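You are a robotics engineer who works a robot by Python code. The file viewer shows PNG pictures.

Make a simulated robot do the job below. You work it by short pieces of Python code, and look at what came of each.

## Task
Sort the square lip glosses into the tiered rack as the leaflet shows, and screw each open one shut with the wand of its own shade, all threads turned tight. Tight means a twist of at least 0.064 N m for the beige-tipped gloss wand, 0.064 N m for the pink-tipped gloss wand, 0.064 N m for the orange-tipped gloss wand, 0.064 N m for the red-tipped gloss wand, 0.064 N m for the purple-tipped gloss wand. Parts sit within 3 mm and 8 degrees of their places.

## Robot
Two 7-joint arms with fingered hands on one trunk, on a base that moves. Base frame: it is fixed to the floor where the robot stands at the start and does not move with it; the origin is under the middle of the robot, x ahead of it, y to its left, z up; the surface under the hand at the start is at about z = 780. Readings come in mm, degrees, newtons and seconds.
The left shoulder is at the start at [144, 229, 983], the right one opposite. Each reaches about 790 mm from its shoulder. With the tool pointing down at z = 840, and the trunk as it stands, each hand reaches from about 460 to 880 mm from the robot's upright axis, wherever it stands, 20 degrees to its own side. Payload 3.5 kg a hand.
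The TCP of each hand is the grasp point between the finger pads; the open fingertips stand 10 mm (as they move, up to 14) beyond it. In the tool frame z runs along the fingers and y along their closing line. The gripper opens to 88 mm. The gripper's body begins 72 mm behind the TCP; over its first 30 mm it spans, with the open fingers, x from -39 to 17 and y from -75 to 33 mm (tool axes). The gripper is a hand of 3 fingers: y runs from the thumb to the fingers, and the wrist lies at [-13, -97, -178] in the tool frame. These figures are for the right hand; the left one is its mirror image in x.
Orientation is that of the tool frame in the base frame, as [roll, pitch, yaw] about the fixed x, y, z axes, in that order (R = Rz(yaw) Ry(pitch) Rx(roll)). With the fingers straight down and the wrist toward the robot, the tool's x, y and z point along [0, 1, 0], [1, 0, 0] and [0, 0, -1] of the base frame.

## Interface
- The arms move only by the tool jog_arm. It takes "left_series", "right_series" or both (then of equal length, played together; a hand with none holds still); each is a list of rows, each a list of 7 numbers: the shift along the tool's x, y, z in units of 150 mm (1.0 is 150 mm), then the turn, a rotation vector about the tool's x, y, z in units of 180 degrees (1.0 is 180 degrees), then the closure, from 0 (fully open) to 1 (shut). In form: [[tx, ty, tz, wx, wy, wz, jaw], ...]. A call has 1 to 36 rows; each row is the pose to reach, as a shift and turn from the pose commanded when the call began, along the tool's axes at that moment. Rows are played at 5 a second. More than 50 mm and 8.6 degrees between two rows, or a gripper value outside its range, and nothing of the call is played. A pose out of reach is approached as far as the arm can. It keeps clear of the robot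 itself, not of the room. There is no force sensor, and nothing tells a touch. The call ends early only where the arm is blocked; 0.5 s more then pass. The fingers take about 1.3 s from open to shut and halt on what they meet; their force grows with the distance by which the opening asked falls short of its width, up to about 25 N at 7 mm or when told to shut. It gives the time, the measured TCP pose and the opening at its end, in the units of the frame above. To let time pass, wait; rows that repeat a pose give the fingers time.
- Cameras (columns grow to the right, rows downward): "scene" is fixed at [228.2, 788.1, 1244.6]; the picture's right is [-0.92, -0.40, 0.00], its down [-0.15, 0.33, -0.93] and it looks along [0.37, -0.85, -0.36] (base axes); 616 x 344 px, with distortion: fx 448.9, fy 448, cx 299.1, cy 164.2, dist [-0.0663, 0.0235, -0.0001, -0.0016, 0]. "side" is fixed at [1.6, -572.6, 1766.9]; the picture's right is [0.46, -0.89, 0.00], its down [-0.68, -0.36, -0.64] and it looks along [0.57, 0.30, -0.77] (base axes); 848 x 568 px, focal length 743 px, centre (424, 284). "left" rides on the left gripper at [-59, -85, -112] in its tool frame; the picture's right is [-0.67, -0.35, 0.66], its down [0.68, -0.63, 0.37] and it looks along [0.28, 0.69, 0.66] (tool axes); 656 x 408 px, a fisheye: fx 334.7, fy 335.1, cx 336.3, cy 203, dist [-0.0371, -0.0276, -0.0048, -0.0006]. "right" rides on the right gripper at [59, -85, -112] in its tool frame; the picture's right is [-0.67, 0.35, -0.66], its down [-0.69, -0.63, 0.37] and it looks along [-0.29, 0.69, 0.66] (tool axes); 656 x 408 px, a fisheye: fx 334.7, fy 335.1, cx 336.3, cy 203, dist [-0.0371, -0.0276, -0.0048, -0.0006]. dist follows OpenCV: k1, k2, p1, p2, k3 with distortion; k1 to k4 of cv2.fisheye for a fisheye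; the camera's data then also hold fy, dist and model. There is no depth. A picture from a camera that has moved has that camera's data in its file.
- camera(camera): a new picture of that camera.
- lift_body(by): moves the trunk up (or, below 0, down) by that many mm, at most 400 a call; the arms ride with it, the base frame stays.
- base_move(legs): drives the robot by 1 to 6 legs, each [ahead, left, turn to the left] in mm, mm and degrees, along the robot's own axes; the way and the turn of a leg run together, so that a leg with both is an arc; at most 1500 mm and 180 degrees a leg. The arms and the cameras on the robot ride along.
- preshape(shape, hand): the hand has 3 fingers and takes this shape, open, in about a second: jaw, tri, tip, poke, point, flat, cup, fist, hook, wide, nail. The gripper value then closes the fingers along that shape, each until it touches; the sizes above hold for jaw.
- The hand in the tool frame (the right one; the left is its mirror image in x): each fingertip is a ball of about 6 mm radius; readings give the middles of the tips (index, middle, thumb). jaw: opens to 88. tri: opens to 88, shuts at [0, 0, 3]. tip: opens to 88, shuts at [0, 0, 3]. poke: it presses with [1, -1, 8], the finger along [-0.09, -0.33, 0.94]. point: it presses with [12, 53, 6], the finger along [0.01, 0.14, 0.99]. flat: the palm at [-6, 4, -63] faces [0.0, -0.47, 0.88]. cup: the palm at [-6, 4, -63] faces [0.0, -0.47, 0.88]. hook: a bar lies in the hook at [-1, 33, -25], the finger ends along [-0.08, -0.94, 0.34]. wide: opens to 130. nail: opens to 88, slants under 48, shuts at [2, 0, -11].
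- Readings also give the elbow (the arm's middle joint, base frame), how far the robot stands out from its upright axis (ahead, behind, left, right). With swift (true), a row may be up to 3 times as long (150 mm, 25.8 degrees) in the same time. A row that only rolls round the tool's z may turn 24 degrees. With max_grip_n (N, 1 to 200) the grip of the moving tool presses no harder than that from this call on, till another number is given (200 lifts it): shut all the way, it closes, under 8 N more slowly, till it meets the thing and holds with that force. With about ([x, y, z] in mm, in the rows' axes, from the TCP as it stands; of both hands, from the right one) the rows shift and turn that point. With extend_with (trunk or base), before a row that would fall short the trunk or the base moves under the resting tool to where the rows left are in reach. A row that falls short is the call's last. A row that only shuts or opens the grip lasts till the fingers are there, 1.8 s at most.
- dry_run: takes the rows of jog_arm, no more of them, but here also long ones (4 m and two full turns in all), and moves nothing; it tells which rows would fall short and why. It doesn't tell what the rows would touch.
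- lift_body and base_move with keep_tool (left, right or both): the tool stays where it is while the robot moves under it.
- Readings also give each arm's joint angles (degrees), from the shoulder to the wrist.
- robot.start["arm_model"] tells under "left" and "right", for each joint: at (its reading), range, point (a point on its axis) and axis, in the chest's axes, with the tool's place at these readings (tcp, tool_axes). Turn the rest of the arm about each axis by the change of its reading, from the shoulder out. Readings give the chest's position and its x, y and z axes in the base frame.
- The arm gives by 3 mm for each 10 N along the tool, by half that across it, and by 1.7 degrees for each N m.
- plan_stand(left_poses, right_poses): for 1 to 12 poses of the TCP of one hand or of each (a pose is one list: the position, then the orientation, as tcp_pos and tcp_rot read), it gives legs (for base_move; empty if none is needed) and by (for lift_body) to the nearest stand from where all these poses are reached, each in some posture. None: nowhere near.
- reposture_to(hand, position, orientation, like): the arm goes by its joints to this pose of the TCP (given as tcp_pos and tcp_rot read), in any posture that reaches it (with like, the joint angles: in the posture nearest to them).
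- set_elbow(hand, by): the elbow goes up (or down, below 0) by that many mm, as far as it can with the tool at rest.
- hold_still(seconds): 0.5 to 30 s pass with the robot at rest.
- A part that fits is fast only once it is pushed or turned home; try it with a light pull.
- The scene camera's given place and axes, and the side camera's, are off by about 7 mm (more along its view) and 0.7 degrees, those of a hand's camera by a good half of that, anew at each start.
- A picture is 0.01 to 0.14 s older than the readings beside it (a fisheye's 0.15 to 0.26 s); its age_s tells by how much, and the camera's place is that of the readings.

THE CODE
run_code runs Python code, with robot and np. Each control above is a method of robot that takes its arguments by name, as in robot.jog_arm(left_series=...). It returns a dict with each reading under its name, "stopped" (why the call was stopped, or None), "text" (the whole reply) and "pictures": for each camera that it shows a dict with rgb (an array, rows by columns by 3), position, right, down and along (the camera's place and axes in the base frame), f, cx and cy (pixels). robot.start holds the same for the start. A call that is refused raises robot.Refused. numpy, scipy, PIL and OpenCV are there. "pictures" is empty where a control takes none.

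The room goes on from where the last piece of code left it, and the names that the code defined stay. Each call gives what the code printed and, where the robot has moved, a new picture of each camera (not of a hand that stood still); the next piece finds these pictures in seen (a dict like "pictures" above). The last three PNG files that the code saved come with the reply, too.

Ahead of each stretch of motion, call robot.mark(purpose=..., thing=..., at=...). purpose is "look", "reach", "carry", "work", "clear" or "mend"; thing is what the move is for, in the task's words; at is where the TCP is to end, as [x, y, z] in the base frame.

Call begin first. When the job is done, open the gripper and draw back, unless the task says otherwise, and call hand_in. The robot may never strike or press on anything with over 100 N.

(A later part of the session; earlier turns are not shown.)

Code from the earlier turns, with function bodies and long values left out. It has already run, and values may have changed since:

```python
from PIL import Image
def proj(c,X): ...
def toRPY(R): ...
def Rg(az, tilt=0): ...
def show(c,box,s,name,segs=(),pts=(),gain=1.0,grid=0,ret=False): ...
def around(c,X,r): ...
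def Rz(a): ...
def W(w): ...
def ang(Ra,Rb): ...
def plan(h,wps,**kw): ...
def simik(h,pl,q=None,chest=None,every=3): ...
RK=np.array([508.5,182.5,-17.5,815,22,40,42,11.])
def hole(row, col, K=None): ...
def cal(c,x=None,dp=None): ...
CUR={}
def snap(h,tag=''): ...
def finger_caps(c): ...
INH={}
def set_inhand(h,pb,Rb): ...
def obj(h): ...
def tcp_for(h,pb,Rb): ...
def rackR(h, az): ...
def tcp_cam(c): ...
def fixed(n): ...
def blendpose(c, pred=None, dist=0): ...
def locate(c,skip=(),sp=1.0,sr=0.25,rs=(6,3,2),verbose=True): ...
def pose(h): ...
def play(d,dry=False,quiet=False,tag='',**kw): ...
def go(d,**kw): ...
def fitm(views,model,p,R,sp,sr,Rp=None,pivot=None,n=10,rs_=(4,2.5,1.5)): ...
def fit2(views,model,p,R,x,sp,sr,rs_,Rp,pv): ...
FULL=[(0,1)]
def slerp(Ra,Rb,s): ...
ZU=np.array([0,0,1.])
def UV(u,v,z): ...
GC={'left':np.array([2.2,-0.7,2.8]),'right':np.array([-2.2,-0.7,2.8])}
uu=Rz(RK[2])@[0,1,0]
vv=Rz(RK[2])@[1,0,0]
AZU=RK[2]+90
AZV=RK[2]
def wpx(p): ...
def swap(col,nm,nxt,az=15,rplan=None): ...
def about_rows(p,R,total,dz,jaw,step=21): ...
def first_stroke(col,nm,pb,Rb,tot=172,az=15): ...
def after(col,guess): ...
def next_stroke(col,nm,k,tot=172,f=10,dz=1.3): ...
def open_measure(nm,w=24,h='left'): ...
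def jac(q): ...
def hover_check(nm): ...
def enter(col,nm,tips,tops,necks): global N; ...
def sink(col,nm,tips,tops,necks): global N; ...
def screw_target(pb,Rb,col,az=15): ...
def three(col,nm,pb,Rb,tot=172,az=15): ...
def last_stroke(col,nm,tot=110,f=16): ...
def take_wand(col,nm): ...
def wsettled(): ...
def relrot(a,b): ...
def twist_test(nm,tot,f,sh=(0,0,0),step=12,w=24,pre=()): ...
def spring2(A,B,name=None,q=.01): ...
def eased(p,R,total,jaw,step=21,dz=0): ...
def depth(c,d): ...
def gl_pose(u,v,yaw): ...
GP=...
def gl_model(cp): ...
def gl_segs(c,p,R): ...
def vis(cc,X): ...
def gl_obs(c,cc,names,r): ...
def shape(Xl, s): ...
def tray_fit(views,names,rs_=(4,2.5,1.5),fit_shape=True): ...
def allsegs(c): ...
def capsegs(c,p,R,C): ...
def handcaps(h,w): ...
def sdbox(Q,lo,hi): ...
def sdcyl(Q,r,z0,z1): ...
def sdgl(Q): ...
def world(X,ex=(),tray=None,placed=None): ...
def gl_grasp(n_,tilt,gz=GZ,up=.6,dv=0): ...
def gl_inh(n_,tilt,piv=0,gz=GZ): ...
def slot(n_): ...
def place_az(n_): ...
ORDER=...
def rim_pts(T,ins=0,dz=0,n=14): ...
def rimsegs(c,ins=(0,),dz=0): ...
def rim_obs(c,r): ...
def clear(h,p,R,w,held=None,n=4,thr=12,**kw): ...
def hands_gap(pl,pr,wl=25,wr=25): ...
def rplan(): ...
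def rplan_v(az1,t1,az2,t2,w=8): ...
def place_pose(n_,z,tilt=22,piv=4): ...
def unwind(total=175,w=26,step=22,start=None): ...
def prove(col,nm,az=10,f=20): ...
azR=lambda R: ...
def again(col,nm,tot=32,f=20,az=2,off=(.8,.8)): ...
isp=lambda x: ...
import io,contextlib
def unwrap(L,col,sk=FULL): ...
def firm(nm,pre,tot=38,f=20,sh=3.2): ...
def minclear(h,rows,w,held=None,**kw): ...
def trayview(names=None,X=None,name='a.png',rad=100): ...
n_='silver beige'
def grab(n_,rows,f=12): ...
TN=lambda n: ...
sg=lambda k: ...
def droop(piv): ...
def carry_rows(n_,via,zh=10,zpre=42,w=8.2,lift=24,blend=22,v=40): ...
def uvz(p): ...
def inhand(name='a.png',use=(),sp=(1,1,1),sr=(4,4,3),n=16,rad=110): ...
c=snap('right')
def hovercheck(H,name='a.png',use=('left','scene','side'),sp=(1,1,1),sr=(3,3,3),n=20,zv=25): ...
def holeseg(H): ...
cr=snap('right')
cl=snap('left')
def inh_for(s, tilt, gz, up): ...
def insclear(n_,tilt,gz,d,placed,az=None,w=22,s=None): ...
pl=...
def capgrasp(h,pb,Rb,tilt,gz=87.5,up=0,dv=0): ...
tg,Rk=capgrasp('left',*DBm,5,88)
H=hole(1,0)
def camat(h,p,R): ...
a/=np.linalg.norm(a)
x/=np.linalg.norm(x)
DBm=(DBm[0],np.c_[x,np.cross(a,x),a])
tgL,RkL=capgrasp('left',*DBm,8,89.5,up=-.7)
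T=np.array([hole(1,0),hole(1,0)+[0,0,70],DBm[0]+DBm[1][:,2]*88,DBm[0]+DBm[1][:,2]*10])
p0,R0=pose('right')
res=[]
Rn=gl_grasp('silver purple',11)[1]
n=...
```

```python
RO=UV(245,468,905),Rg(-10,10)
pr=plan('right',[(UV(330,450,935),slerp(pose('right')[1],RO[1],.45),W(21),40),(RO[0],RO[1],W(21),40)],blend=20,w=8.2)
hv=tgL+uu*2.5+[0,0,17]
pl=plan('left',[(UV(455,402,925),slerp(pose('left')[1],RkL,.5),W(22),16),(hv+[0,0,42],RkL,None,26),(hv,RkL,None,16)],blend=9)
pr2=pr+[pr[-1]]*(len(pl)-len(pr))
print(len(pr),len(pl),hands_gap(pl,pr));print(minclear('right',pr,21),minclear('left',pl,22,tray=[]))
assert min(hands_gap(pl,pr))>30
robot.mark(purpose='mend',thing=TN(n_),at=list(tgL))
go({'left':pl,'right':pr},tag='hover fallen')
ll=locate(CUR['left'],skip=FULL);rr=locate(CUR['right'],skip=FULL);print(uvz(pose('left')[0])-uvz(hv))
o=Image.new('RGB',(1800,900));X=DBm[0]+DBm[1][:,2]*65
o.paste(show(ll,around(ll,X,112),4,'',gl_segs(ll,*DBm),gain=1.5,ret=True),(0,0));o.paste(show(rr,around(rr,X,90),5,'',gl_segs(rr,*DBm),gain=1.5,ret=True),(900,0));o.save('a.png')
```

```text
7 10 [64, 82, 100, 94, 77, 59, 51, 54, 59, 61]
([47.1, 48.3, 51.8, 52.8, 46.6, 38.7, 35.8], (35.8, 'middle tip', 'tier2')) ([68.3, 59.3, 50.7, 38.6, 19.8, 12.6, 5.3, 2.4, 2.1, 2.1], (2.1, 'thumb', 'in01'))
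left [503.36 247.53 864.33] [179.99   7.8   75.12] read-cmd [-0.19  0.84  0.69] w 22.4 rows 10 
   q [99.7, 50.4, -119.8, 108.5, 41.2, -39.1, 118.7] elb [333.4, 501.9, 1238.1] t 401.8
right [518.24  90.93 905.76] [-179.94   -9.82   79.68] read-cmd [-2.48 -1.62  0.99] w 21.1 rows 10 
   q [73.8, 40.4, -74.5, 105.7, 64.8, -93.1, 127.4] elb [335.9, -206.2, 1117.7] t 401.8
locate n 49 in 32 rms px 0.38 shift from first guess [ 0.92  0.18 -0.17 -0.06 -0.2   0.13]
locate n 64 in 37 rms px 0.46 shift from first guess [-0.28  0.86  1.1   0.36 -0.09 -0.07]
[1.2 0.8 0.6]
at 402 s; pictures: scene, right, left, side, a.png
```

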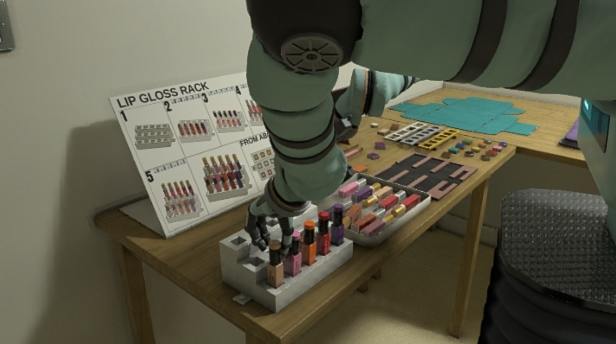

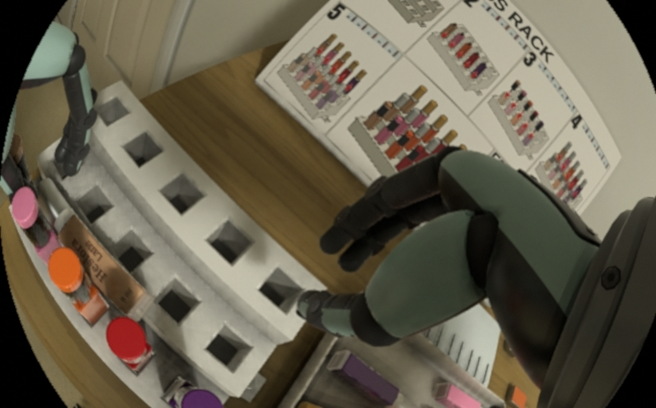

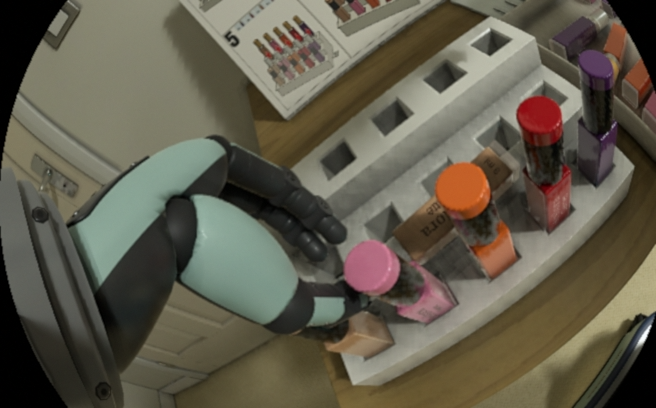

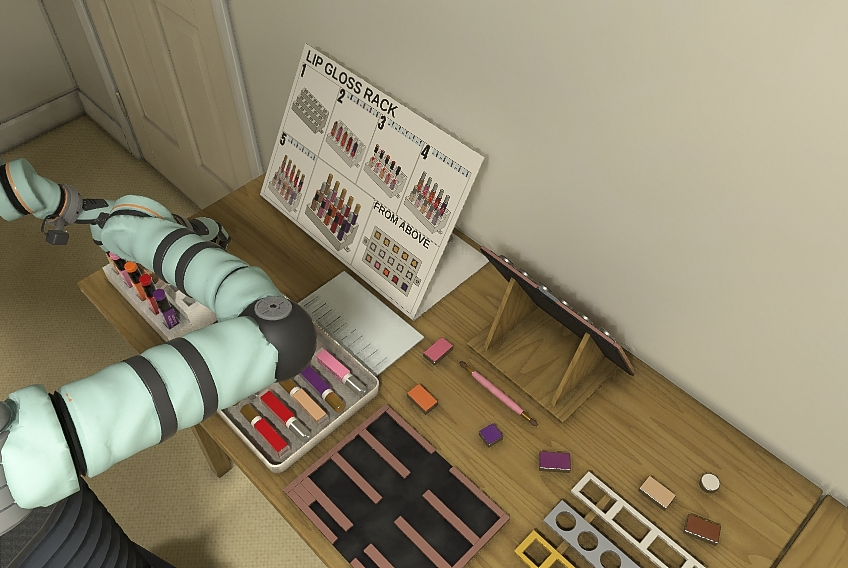

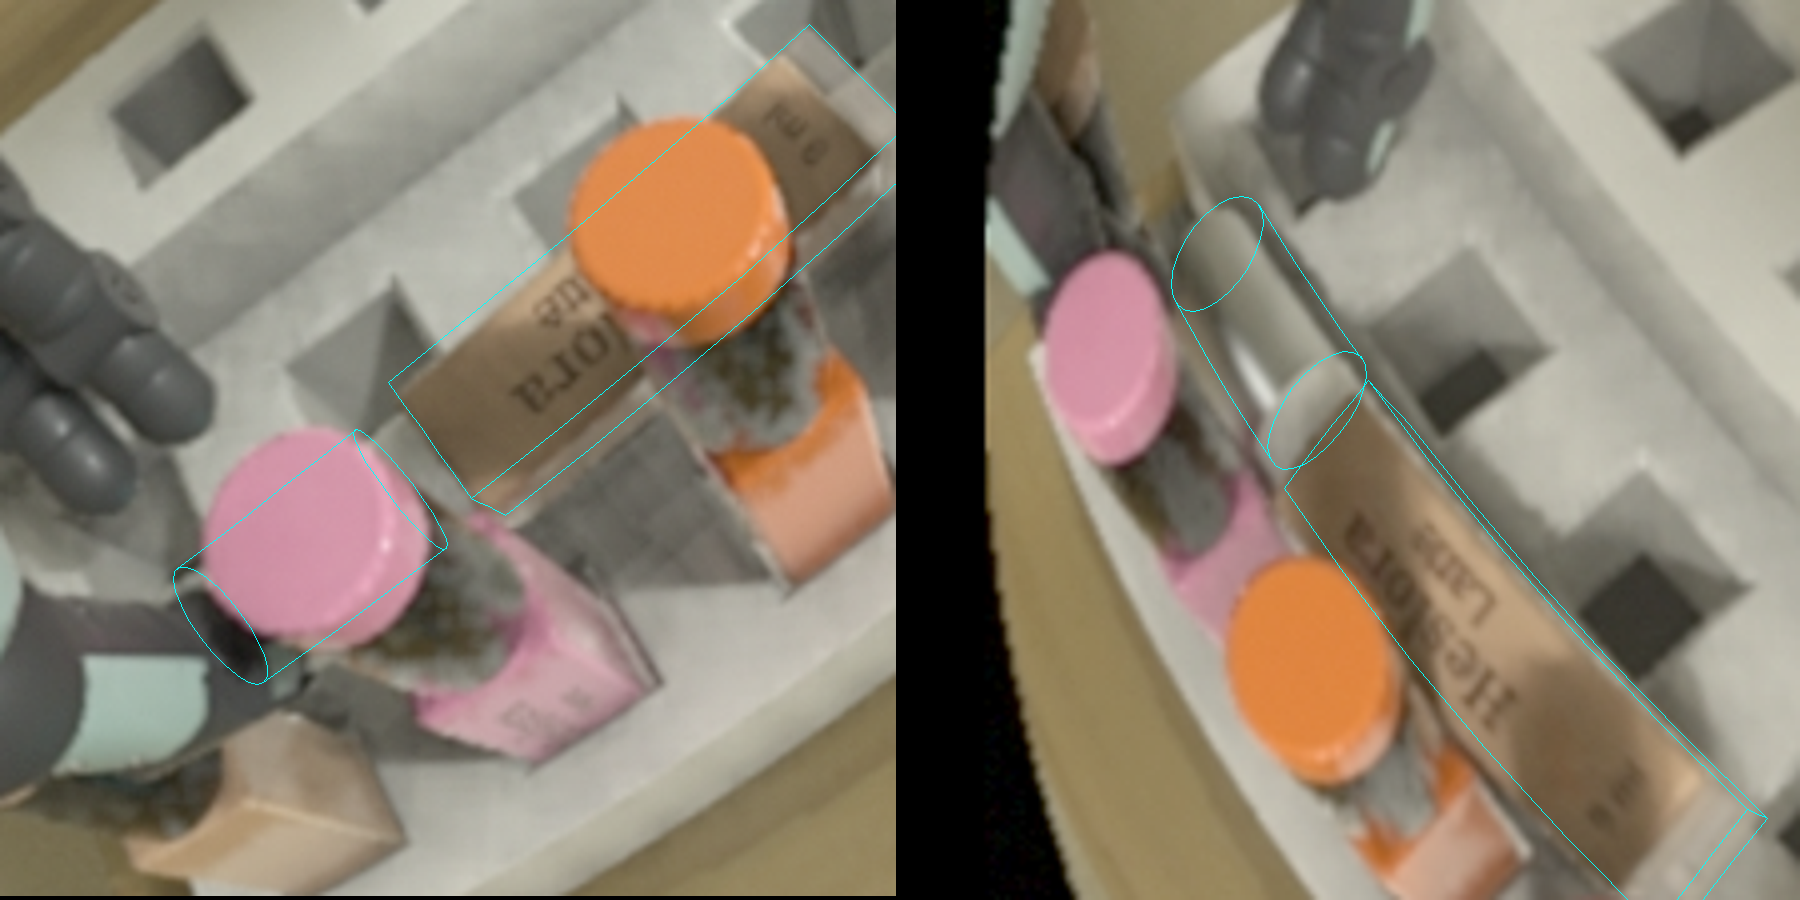

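```python
_fc=finger_caps if '_fc' not in globals() else _fc
OCC=[]
def finger_caps(c): return _fc(c)+OCC
def setocc(): 
    OCC[:]=[(hole(r,c)+[0,0,5],hole(r,c)+[0,0,67],10.5) for r,c in FULL]
setocc()
V4=[(cr,cal(cr)),(cl,cal(cl)),(CUR['left'],ll),(CUR['right'],rr)]
best=[]
for dv in(0,-2):
  for roll in(0,-10,10):
    with contextlib.redirect_stdout(io.StringIO()): o=fitm(V4,gl_model,DBm[0]+vv*dv,DBm[1]@Rz(roll),(1.5,1.5,1.5),(1.5,1.5,6),Rp=DBm[1],pivot=(0,0,45),n=4)
    best.append((fit2.cost,o))
best.sort(key=lambda a:a[0])
for b in best: print(round(b[0]),uvz(b[1][0]),uvz(b[1][0]+b[1][1][:,2]*89),np.degrees(np.arcsin(b[1][1][:,0]@vv)).round())
DB=best[0][1]
o=Image.new('RGB',(1800,900));X=DB[0]+DB[1][:,2]*58
o.paste(show(ll,around(ll,X,112),4,'',gl_segs(ll,*DB),gain=1.5,ret=True),(0,0));o.paste(show(rr,around(rr,X,90),5,'',gl_segs(rr,*DB),gain=1.5,ret=True),(900,0));o.save('a.png')
```

```text
160 [297.8 408.5 846. ] [386.5 401.9 844.4] -11.0
172 [297.8 408.6 845.8] [386.5 401.9 844.4] -11.0
172 [297.8 408.8 846.1] [386.5 401.9 844.3] -17.0
179 [297.8 408.9 846. ] [386.5 401.9 844.3] -17.0
197 [297.7 409.1 845.5] [386.4 402.1 844.2] -15.0
210 [297.8 408.8 845.6] [386.5 401.9 844.3] -10.0
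at 402 s; pictures: a.png
```

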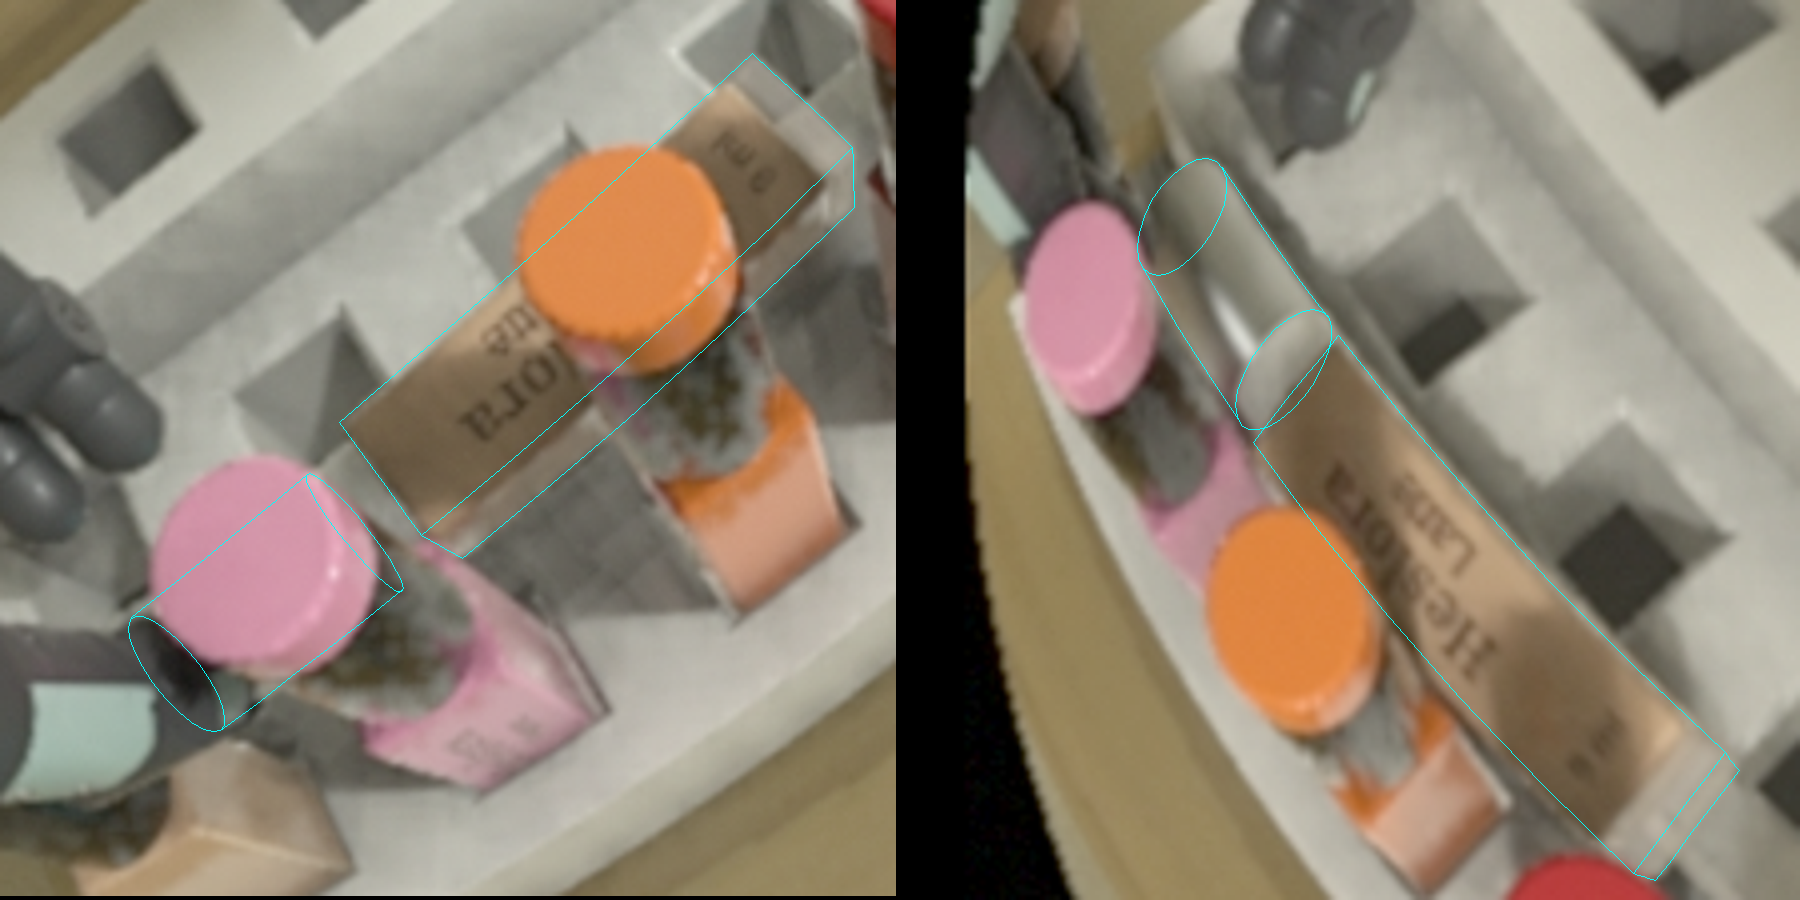

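```python
tgL,RkL=capgrasp('left',*DB,7,89.5,up=-.6);print(uvz(tgL),uvz(pose('left')[0]))
rows=[(tgL+uu*1.5+[0,0,10],RkL,W(22)),(tgL+uu*.7+[0,0,3.5],RkL,W(22)),(tgL,RkL,W(22))]
for p,R,_ in rows: print(clear('left',p,R,22,tray=[],n=3))
rows+=[(tgL,RkL,1.)]
r=go({'left':rows},max_grip_n=13,tag='grip fallen');print(r['left_fingertips'])
ll=locate(CUR['left'],skip=FULL);print('tcp-target',uvz(pose('left')[0])-uvz(tgL))
c=snap('right');c['dp0']=rr['dp'].copy() if 'dp' in rr else np.zeros(6);rr=locate(c,skip=FULL)
def lmask(h):
    p,R=pose(h);return [(p+R@a,p+R@b,r_) for a,b,r_,_ in handcaps(h,14)]
def fit_held(h,views,pb,Rb,sp=(1,1,1),sr=(3,3,4),n=10):
    p,R=pose(h);pv=Rb.T@(p+R@[0,0,3]-pb);pb,Rb=fitm(views,gl_model,pb,Rb,sp,sr,Rp=Rb,pivot=pv,n=n);set_inhand(h,pb,Rb)
    b,M=INH[h];a=M[:,2];nn=np.array([-a[2],0,a[0]]);nn*=np.sign(nn[2])
    print('pitch',np.degrees(np.arcsin(-a[2])).round(1),'tips (along, past the axis, side):',[np.round([(np.array(t)-b)@a,(np.array(t)-b)@nn/np.linalg.norm(nn),(np.array(t)-b)@np.cross(nn,a)],1).tolist() for t in CUR[h]['tips']]);return pb,Rb
DB2=fit_held('left',[(CUR['left'],ll),(CUR['right'],rr)],*DB,sp=(1,1.5,.7),sr=(2,2,6))
o=Image.new('RGB',(1800,900));X=DB[0]+DB[1][:,2]*62
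o.paste(show(ll,around(ll,X,112),4,'',gl_segs(ll,*DB2),gain=1.5,ret=True),(0,0));o.paste(show(rr,around(rr,X,90),5,'',gl_segs(rr,*DB2),gain=1.5,ret=True),(900,0));o.save('a.png')
```

```text
[385.2 402.7 846.8] [388.7 406.2 864.5]
[(1.2, 'thumb', 'in01'), (5.9, 'thumb', 'in00'), (10.1, 'middle tip', 'tier1')]
[(0.5, 'thumb', 'in01'), (3.6, 'middle tip', 'tier1'), (6.3, 'thumb', 'in00')]
[(-0.4, 'thumb', 'in01'), (0.1, 'middle tip', 'tier1'), (5.5, 'thumb', 'in00')]
left [500.19 245.44 846.7 ] [179.96   7.09  76.59] read-cmd [-0.23 -0.32 -0.28] w 14.4 rows 4 
   q [96.5, 48.8, -118.4, 107.8, 39.8, -42.8, 121.6] elb [338.4, 497.1, 1222.7] t 403.6
[[-4.8, 11.7, 2.8], [9.0, 12.7, 2.5], [-0.3, -12.8, 2.0]]
Traceback (most recent call last):
  File "code194", line 6, in <module>
    ll=locate(CUR['left'],skip=FULL);print('tcp-target',uvz(pose('left')[0])-uvz(tgL))
  File "code30", line 13, in locate
    E=rack_edges(c,cal(c,dp=dp),r,skip)
  File "code34", line 3, in rack_edges
    out=[];gray=c['rgb'].astype(float).mean(2);caps=(finger_caps(c) if c['name'] in('left','right') else [])+OCC(c)
                                                                                                             ~~~^^^
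TypeError: 'list' object is not callable
at 404 s; pictures: scene, left, side
```

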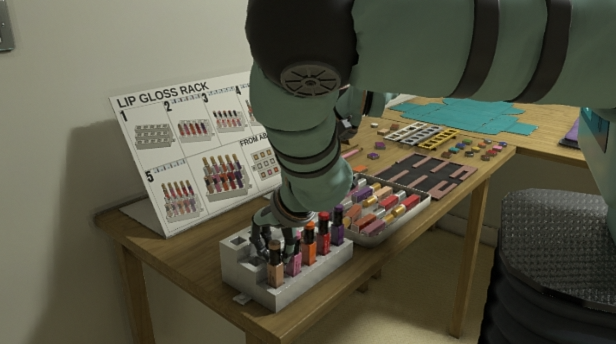

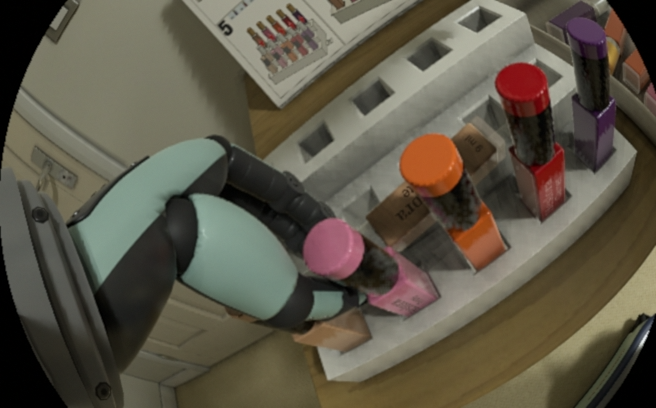

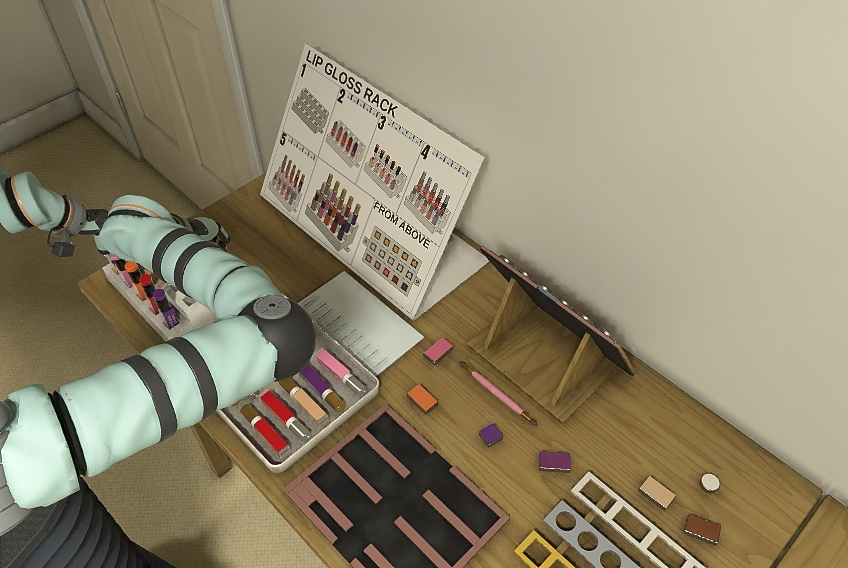

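```python
MASK=list(OCC);OCC=lambda c:[]
def finger_caps(c): return _fc(c)+MASK
def setocc(): MASK[:]=[(hole(r,c)+[0,0,5],hole(r,c)+[0,0,67],10.5) for r,c in FULL]
ll=locate(CUR['left'],skip=FULL);print('tcp-target',uvz(pose('left')[0])-uvz(tgL))
def again_cam(h):
    o=CUR[h];c=snap(h,'relook');blendpose(c,tcp_cam(o),0);return locate(c,skip=FULL)
rr=again_cam('right')
def fit_held(h,views,pb,Rb,sp=(1,1,1),sr=(3,3,4),n=10):
    p,R=pose(h);pv=Rb.T@(p+R@[0,0,3]-pb);pb,Rb=fitm(views,gl_model,pb,Rb,sp,sr,Rp=Rb,pivot=pv,n=n);set_inhand(h,pb,Rb)
    b,M=INH[h];a=M[:,2];nn=np.array([-a[2],0,a[0]]);nn*=np.sign(nn[2]);nn/=np.linalg.norm(nn)
    print('pitch',np.degrees(np.arcsin(-a[2])).round(1),'tips (along, past the axis, side):',[np.round([(np.array(t)-b)@a,(np.array(t)-b)@nn,(np.array(t)-b)@np.cross(nn,a)],1).tolist() for t in CUR[h]['tips']]);return pb,Rb
DB2=fit_held('left',[(CUR['left'],ll),(CUR['right'],rr)],*DB,sp=(.7,1.5,1),sr=(2,2,6))
o=Image.new('RGB',(1800,900));X=DB[0]+DB[1][:,2]*62
o.paste(show(ll,around(ll,X,112),4,'',gl_segs(ll,*DB2),gain=1.5,ret=True),(0,0));o.paste(show(rr,around(rr,X,90),5,'',gl_segs(rr,*DB2),gain=1.5,ret=True),(900,0));o.save('a.png')
```

```text
locate n 40 in 28 rms px 0.42 shift from first guess [ 0.24 -0.12  0.23 -0.03 -0.15  0.04]
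tcp-target [-0.1  0.5  0.4]
locate n 61 in 38 rms px 0.41 shift from first guess [-0.08  0.56 -0.08  0.01 -0.    0.04]
fit n 49/116 in 40 x [ 0.28 -0.33 -0.06  1.46 -0.27  2.21] sd [0.47 0.23 0.17 0.23 0.59 1.11] costs [np.float64(78.8), np.float64(79.2), np.float64(79.4), np.float64(79.5)]
in hand [-86.87   0.64  10.95] axis [99.5  -2.52 -9.66] xaxis [ -9.92 -14.28 -98.48]
pitch 5.5 tips (along, past the axis, side): [[82.2, -0.2, 13.1], [95.9, 0.9, 14.5], [87.3, -0.5, -11.2]]
at 404 s; pictures: a.png
```

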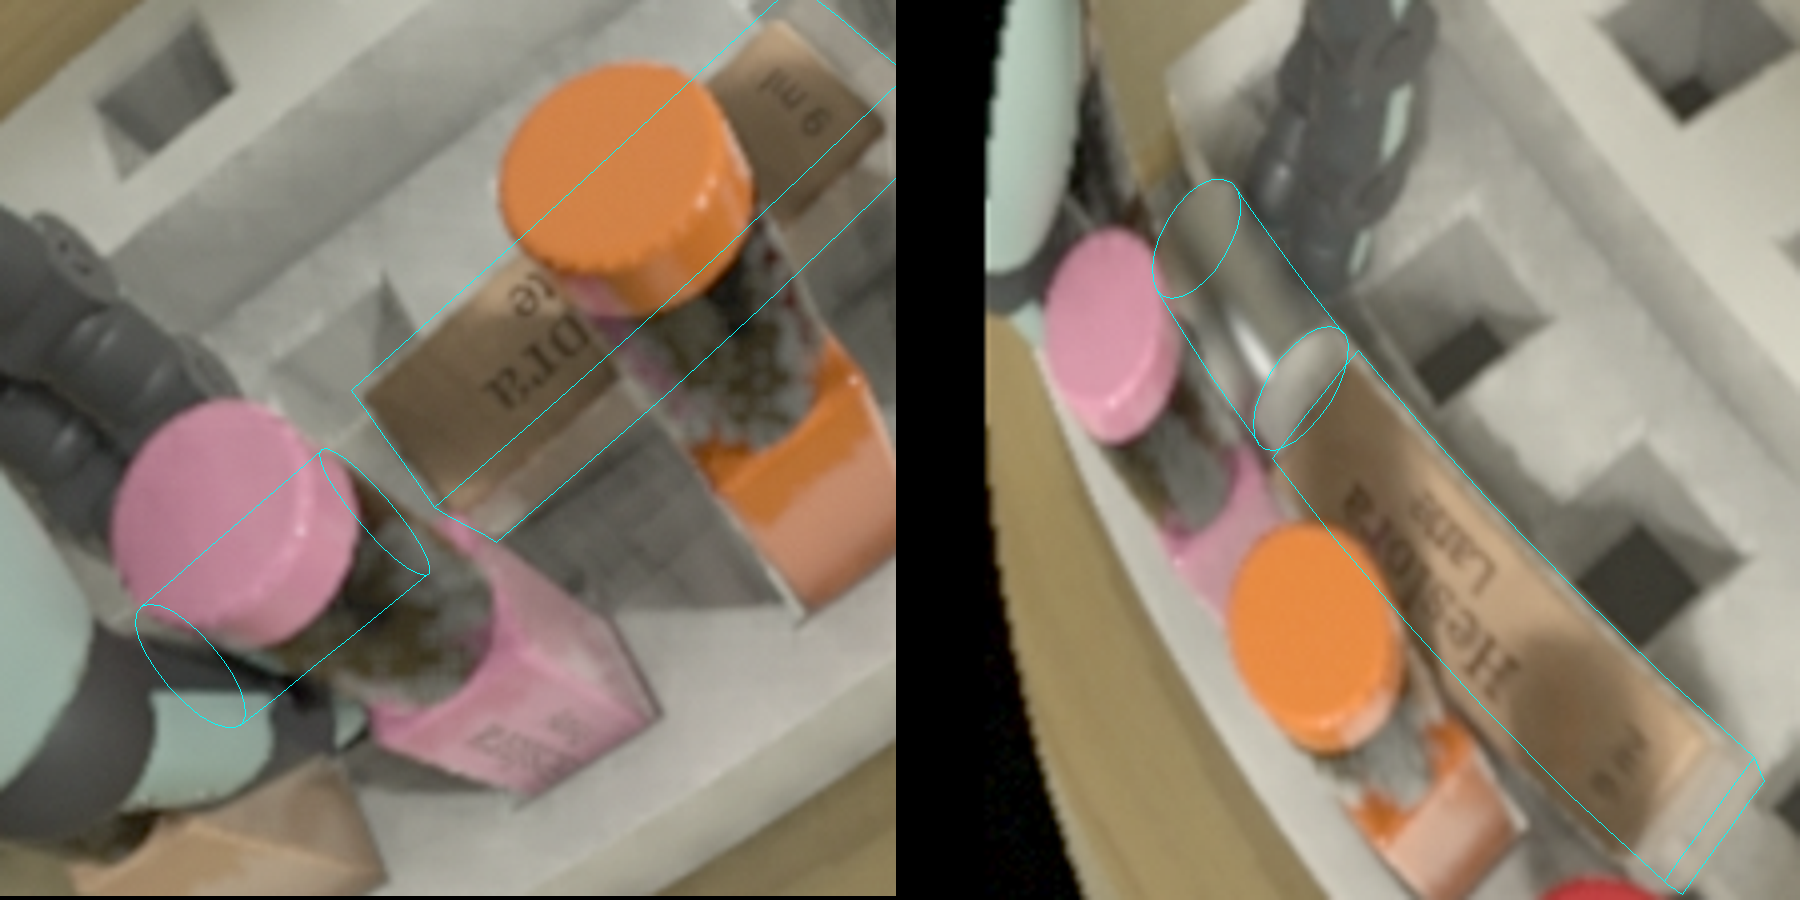

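```python
p0,R0=pose('left');robot.mark(purpose='mend',thing=TN(n_),at=list(p0+vv*12+uu*2.5+[0,0,24]))
r=go({'left':plan('left',[(p0+vv*4+uu*1.5+[0,0,6],R0,None,8),(p0+vv*12+uu*2.5+[0,0,24],R0,None,14)],blend=5)},tag='lifted');print(r['left_fingertips'])
ll=locate(CUR['left'],skip=FULL);rr=again_cam('right')
DB3=fit_held('left',[(CUR['left'],ll),(CUR['right'],rr)],*obj('left'),sp=(.7,1,1),sr=(2,4,5),n=24)
o=Image.new('RGB',(1800,900));X=DB3[0]+DB3[1][:,2]*55
o.paste(show(ll,around(ll,X,112),4,'',gl_segs(ll,*DB3),gain=1.5,ret=True),(0,0));o.paste(show(rr,around(rr,X,112),4,'',gl_segs(rr,*DB3),gain=1.5,ret=True),(900,0));o.save('a.png')
```

```text
left [512.73 244.3  871.29] [179.89   7.12  76.55] read-cmd [-0.54  0.64  0.38] w 13.8 rows 4 
   q [102.0, 48.8, -121.0, 107.3, 43.8, -39.4, 119.5] elb [333.4, 490.3, 1250.7] t 404.9
[[-4.8, 11.7, 2.8], [10.1, 12.2, 2.9], [-0.3, -12.8, 2.0]]
locate n 44 in 32 rms px 0.35 shift from first guess [ 0.39  0.04  0.31 -0.04 -0.21  0.12]
locate n 49 in 30 rms px 0.34 shift from first guess [ 1.16  0.26  0.79 -0.05 -0.35  0.03]
fit n 89/116 in 63 x [-0.67  0.6   0.04 -0.19  4.79 -6.63] sd [0.39 0.22 0.13 0.21 0.46 0.66] costs [np.float64(60.6), np.float64(60.7), np.float64(61.4), np.float64(67.2)]
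in hand [-85.76   2.45  18.84] axis [ 98.32  -3.86 -17.83] xaxis [-18.22 -25.35 -95.  ]
pitch 10.3 tips (along, past the axis, side): [[82.1, -1.3, 12.4], [96.7, 1.4, 13.5], [87.6, -1.3, -11.9]]
at 405 s; pictures: scene, left, side, a.png
```

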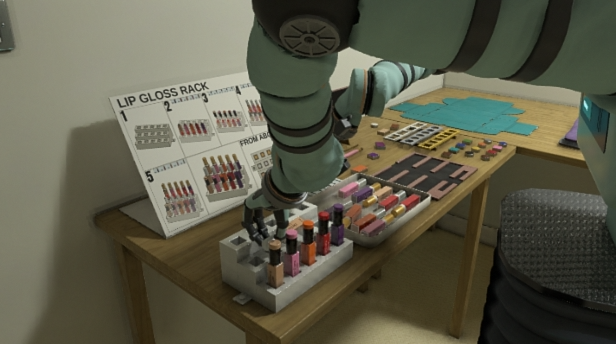

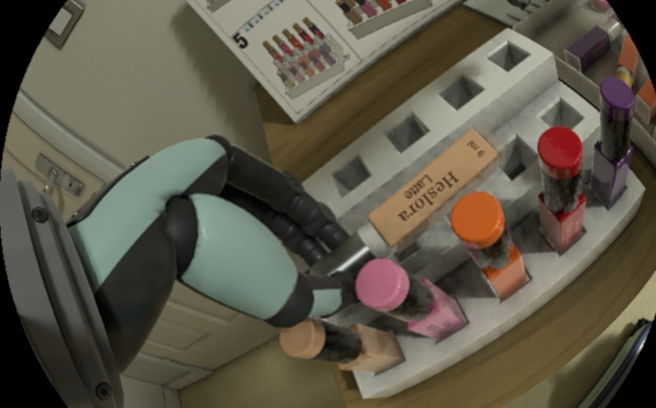

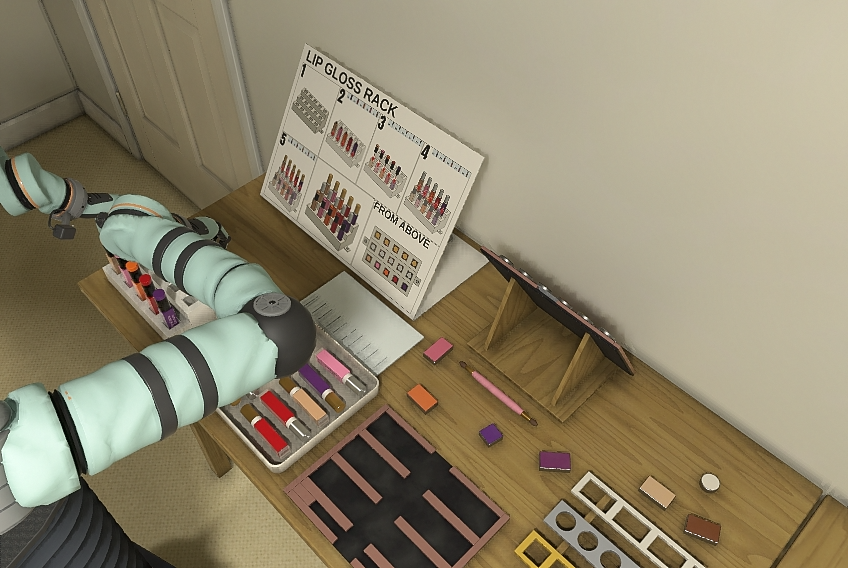

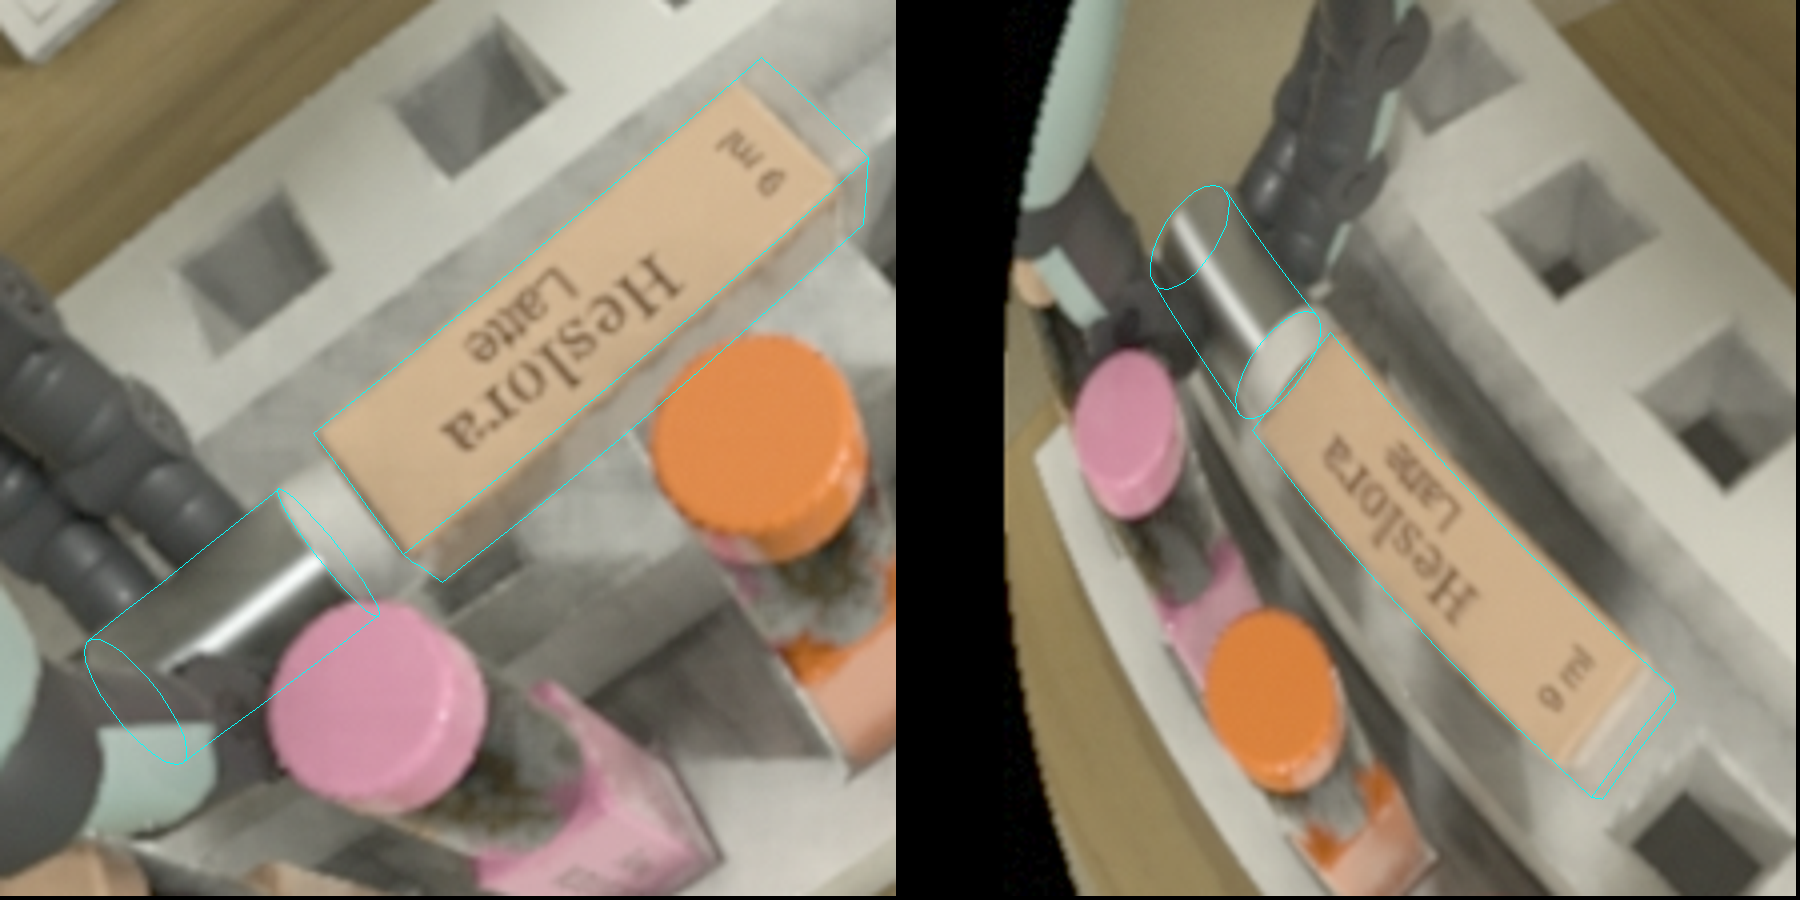

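```python
def carry_rows(h,n_,az,via,zh=10,zpre=60,w=8.2,lift=0,blend=20,v=36):
    H=hole(*slot(n_));Rb=rackR(h,az);p0,R0=pose(h);p1,R1=tcp_for(h,H+[0,0,zh],Rb);p2=p1+[0,0,zpre-zh]
    wp=([(p0+[0,0,lift],R0,None,16)] if lift else [])+[(UV(*x),slerp(R0,R1,s),None,v) for x,s in via]+[(p2,R1,None,v),(p1,R1,None,20)]
    return plan(h,wp,blend=blend,w=w),H,Rb
def report(h,rows,w=15,**kw):
    for p,R,_ in rows: print(uvz(p),uvz(p+R@INH[h][0]),clear(h,p,R,w,held=INH[h],thr=18,n=2,**kw))
rows,H,Rb=carry_rows('left',n_,AZV-90,[((390,422,915),.06),((402,426,975),.5)],zpre=40,blend=16)
report('left',rows);print(hands_gap(rows,[pose('right')]));simik('left',rows);r=play({'left':rows},dry=True)
for d in(10,15,18,21,24,27): print(d,clear('left',*tcp_for('left',H-[0,0,d],Rb),22,n=2))
```

```text
[388.6 417.3 882.7] [301.7 424.9 873. ] [(6.5, 'thumb', 'in01'), (6.6, 'thumb', 'in00')]
[390.  421.3 910.9] [303.4 425.3 896.5] []
[391.8 422.6 923.9] [306.8 421.2 901.7] []
[393.7 423.2 933.4] [311.4 417.  903.1] [(17.6, 'gloss', 'in02')]
[395.6 423.9 942.8] [317.2 413.5 904.5] [(16.2, 'gloss', 'in02')]
[397.4 424.5 952.2] [323.9 411.  906.1] [(16.6, 'gloss', 'in02')]
[399.3 425.1 961.6] [331.6 409.3 907.9] []
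[400.9 425.6 968.5] [339.8 408.4 907.9] []
[402.2 425.9 972.2] [348.3 408.3 905.1] []
[403.  426.  972.6] [357.1 408.9 899.7] [(13.3, 'gloss', 'in01')]
[403.7 426.  971.1] [366.  410.5 893.3] [(9.5, 'gloss', 'in01')]
[404.3 426.1 969.6] [375.2 413.  887.8] [(10.4, 'gloss', 'in01')]
[405.  426.1 968.1] [384.5 416.3 883.3] [(15.5, 'gloss', 'in01'), (17.3, 'gloss', 'in00')]
[405.6 426.1 966.7] [393.8 420.5 879.8] [(16.4, 'gloss', 'in00')]
[406.3 426.1 965. ] [402.8 425.5 877.3] []
[406.7 426.1 956.4] [408.4 429.  868.6] [(16.8, 'gloss', 'tier2')]
[406.7 426.1 940.3] [408.4 429.  852.5] [(9.5, 'gloss', 'tier2'), (13.6, 'gloss', 'tier1')]
[406.7 426.1 934.2] [408.4 429.  846.4] [(7.5, 'gloss', 'tier1'), (9.3, 'gloss', 'tier2')]
[46, 42, 48, 57, 67, 72, 68, 65, 62, 61, 63, 66, 71, 75, 80, 87, 96, 99]
0 [515. 244. 883.] [  93.   53. -107.  107.   51.  -47.  106.] 0.0 37 [ 329.  518. 1216.]
3 [522. 247. 933.] [ 83.  57. -88. 115.  49. -64.  88.] 0.0 29 [ 311.  549. 1184.]
6 [526. 252. 962.] [ 76.  59. -80. 121.  37. -68.  72.] 0.0 23 [ 297.  565. 1163.]
9 [528. 255. 973.] [ 69.  61. -78. 124.  19. -62.  55.] 0.0 20 [ 281.  581. 1142.]
12 [529. 257. 968.] [ 62.  63. -77. 123.  -4. -49.  40.] 0.0 21 [ 260.  595. 1121.]
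15 [529. 259. 956.] [ 54.  64. -75. 118. -28. -34.  31.] 0.0 26 [ 241.  605. 1100.]
17 [529. 259. 934.] [ 50.  61. -72. 115. -33. -32.  30.] 0.0 29 [ 234.  602. 1077.]
10 []
15 [(9.8, 'index', 'in01')]
18 [(6.8, 'index', 'in01')]
21 [(3.9, 'index', 'in01')]
24 [(1.0, 'index', 'in01'), (10.2, 'thumb', 'in00')]
27 [(-1.9, 'index', 'in01'), (7.6, 'thumb', 'in00')]
at 405 s; pictures: scene, side
```

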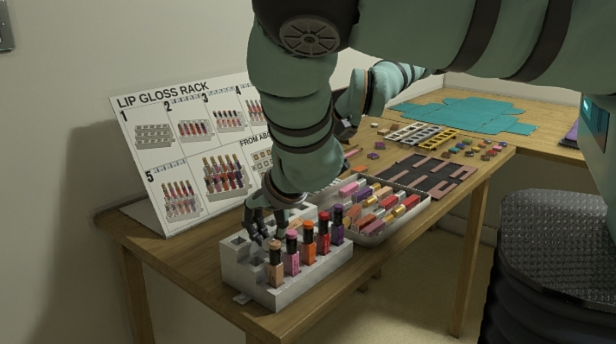

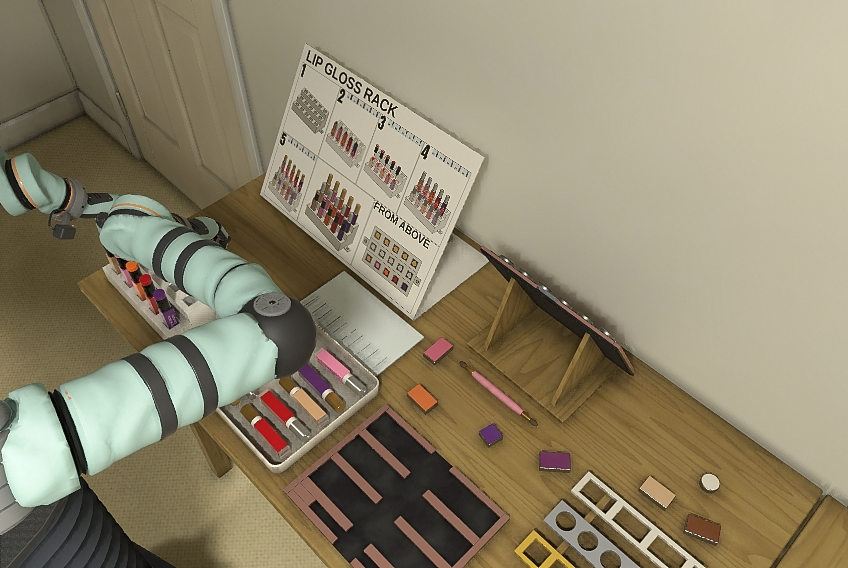

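```python
rows,H,Rb=carry_rows('left',n_,AZV-90,[((390,424,920),.06),((402,434,986),.52)],zpre=46,blend=16)
mc=minclear('left',rows[1:-2],15,held=INH['left']);print(mc,min(hands_gap(rows,[pose('right')])));assert mc[1][0]>14
robot.mark(purpose='carry',thing=TN(n_),at=list(tcp_for('left',H-[0,0,22],Rb)[0]))
r=go({'left':rows},tag='over hole');print(r['left_fingertips'])
def hovercheck(h,H,name='a.png',use=('other','scene'),sp=(.8,.8,.8),sr=(2,3,3),n=16,zv=25):
    ot='left' if h=='right' else 'right';c=CUR[h];cc=locate(c,skip=FULL);oo=again_cam(ot)
    F={k:fixed(k) for k in('scene','side')};F['other']=(CUR[ot],oo)
    pb,Rb=obj(h)
    if n: pb,Rb=fit_held(h,[(c,cc)]+[F[k] for k in use],pb,Rb,sp,sr,n)
    print('in rack axes (back,left,up): offset',Rz(RK[2]).T@(pb-H),'lean',np.degrees(Rz(RK[2]).T@Rb[:,2])[:2],'turn',round((toRPY(Rb)[2]-RK[2]+45)%90-45,1))
    hs=lambda k:gl_segs(k,pb,Rb)+holeseg(H)
    X=pb+Rb[:,2]*zv;o=Image.new('RGB',(1800,720))
    o.paste(show(cc,around(cc,pb+Rb[:,2]*42,120),3,'',hs(cc),gain=1.5,ret=True),(0,0));o.paste(show(oo,around(oo,pb+Rb[:,2]*35,90),4,'',hs(oo),gain=1.5,ret=True),(720,0))
    for i,k in enumerate(('scene','side')): k=F[k][1];o.paste(show(k,around(k,X+Rb[:,2]*12,45),4,'',hs(k),gain=1.3,ret=True),(1440,360*i))
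    o.save(name)
hovercheck('left',H)
```

```text
([21.9, 25.3, 24.3, 24.0, 25.4, 28.5, 32.1, 30.0, 24.7, 19.5, 18.2, 20.9, 19.1, 20.4, 18.0], (18.0, 'gloss', 'tier2')) 40
left [527.67 260.18 932.98] [-168.91  -79.04  -13.78] read-cmd [-1.63  1.43 -1.43] w 13.3 rows 18 
   q [90.9, 55.5, -125.8, 115.1, -34.5, -63.9, 77.7] elb [314.5, 533.3, 1209.4] t 408.9
[[-4.2, 11.1, 2.7], [9.6, 11.6, 3.1], [-0.3, -12.8, 2.0]]
locate n 8 in 6 rms px 0.34 shift from first guess [ 0.38 -0.41  0.74 -0.02 -0.18 -0.03]
locate n 73 in 44 rms px 0.31 shift from first guess [-0.29  0.49 -0.24  0.08 -0.02  0.08]
fit n 121/194 in 77 x [-0.79 -0.55  0.74  3.92 -1.04 -0.06] sd [0.22 0.21 0.15 0.23 0.26 0.78] costs [np.float64(129.5), np.float64(132.2), np.float64(133.4), np.float64(135.3)]
in hand [-85.07   7.45  16.54] axis [ 98.47  -9.99 -14.31] xaxis [-16.44 -25.57 -95.27]
pitch 8.2 tips (along, past the axis, side): [[81.2, -2.1, 11.8], [94.7, 0.3, 13.7], [87.6, -2.2, -11.6]]
in rack axes (back,left,up): offset [-2.53 -5.35 10.8 ] lean [1.3  4.11] turn -0.1
at 409 s; pictures: scene, left, side, a.png
```

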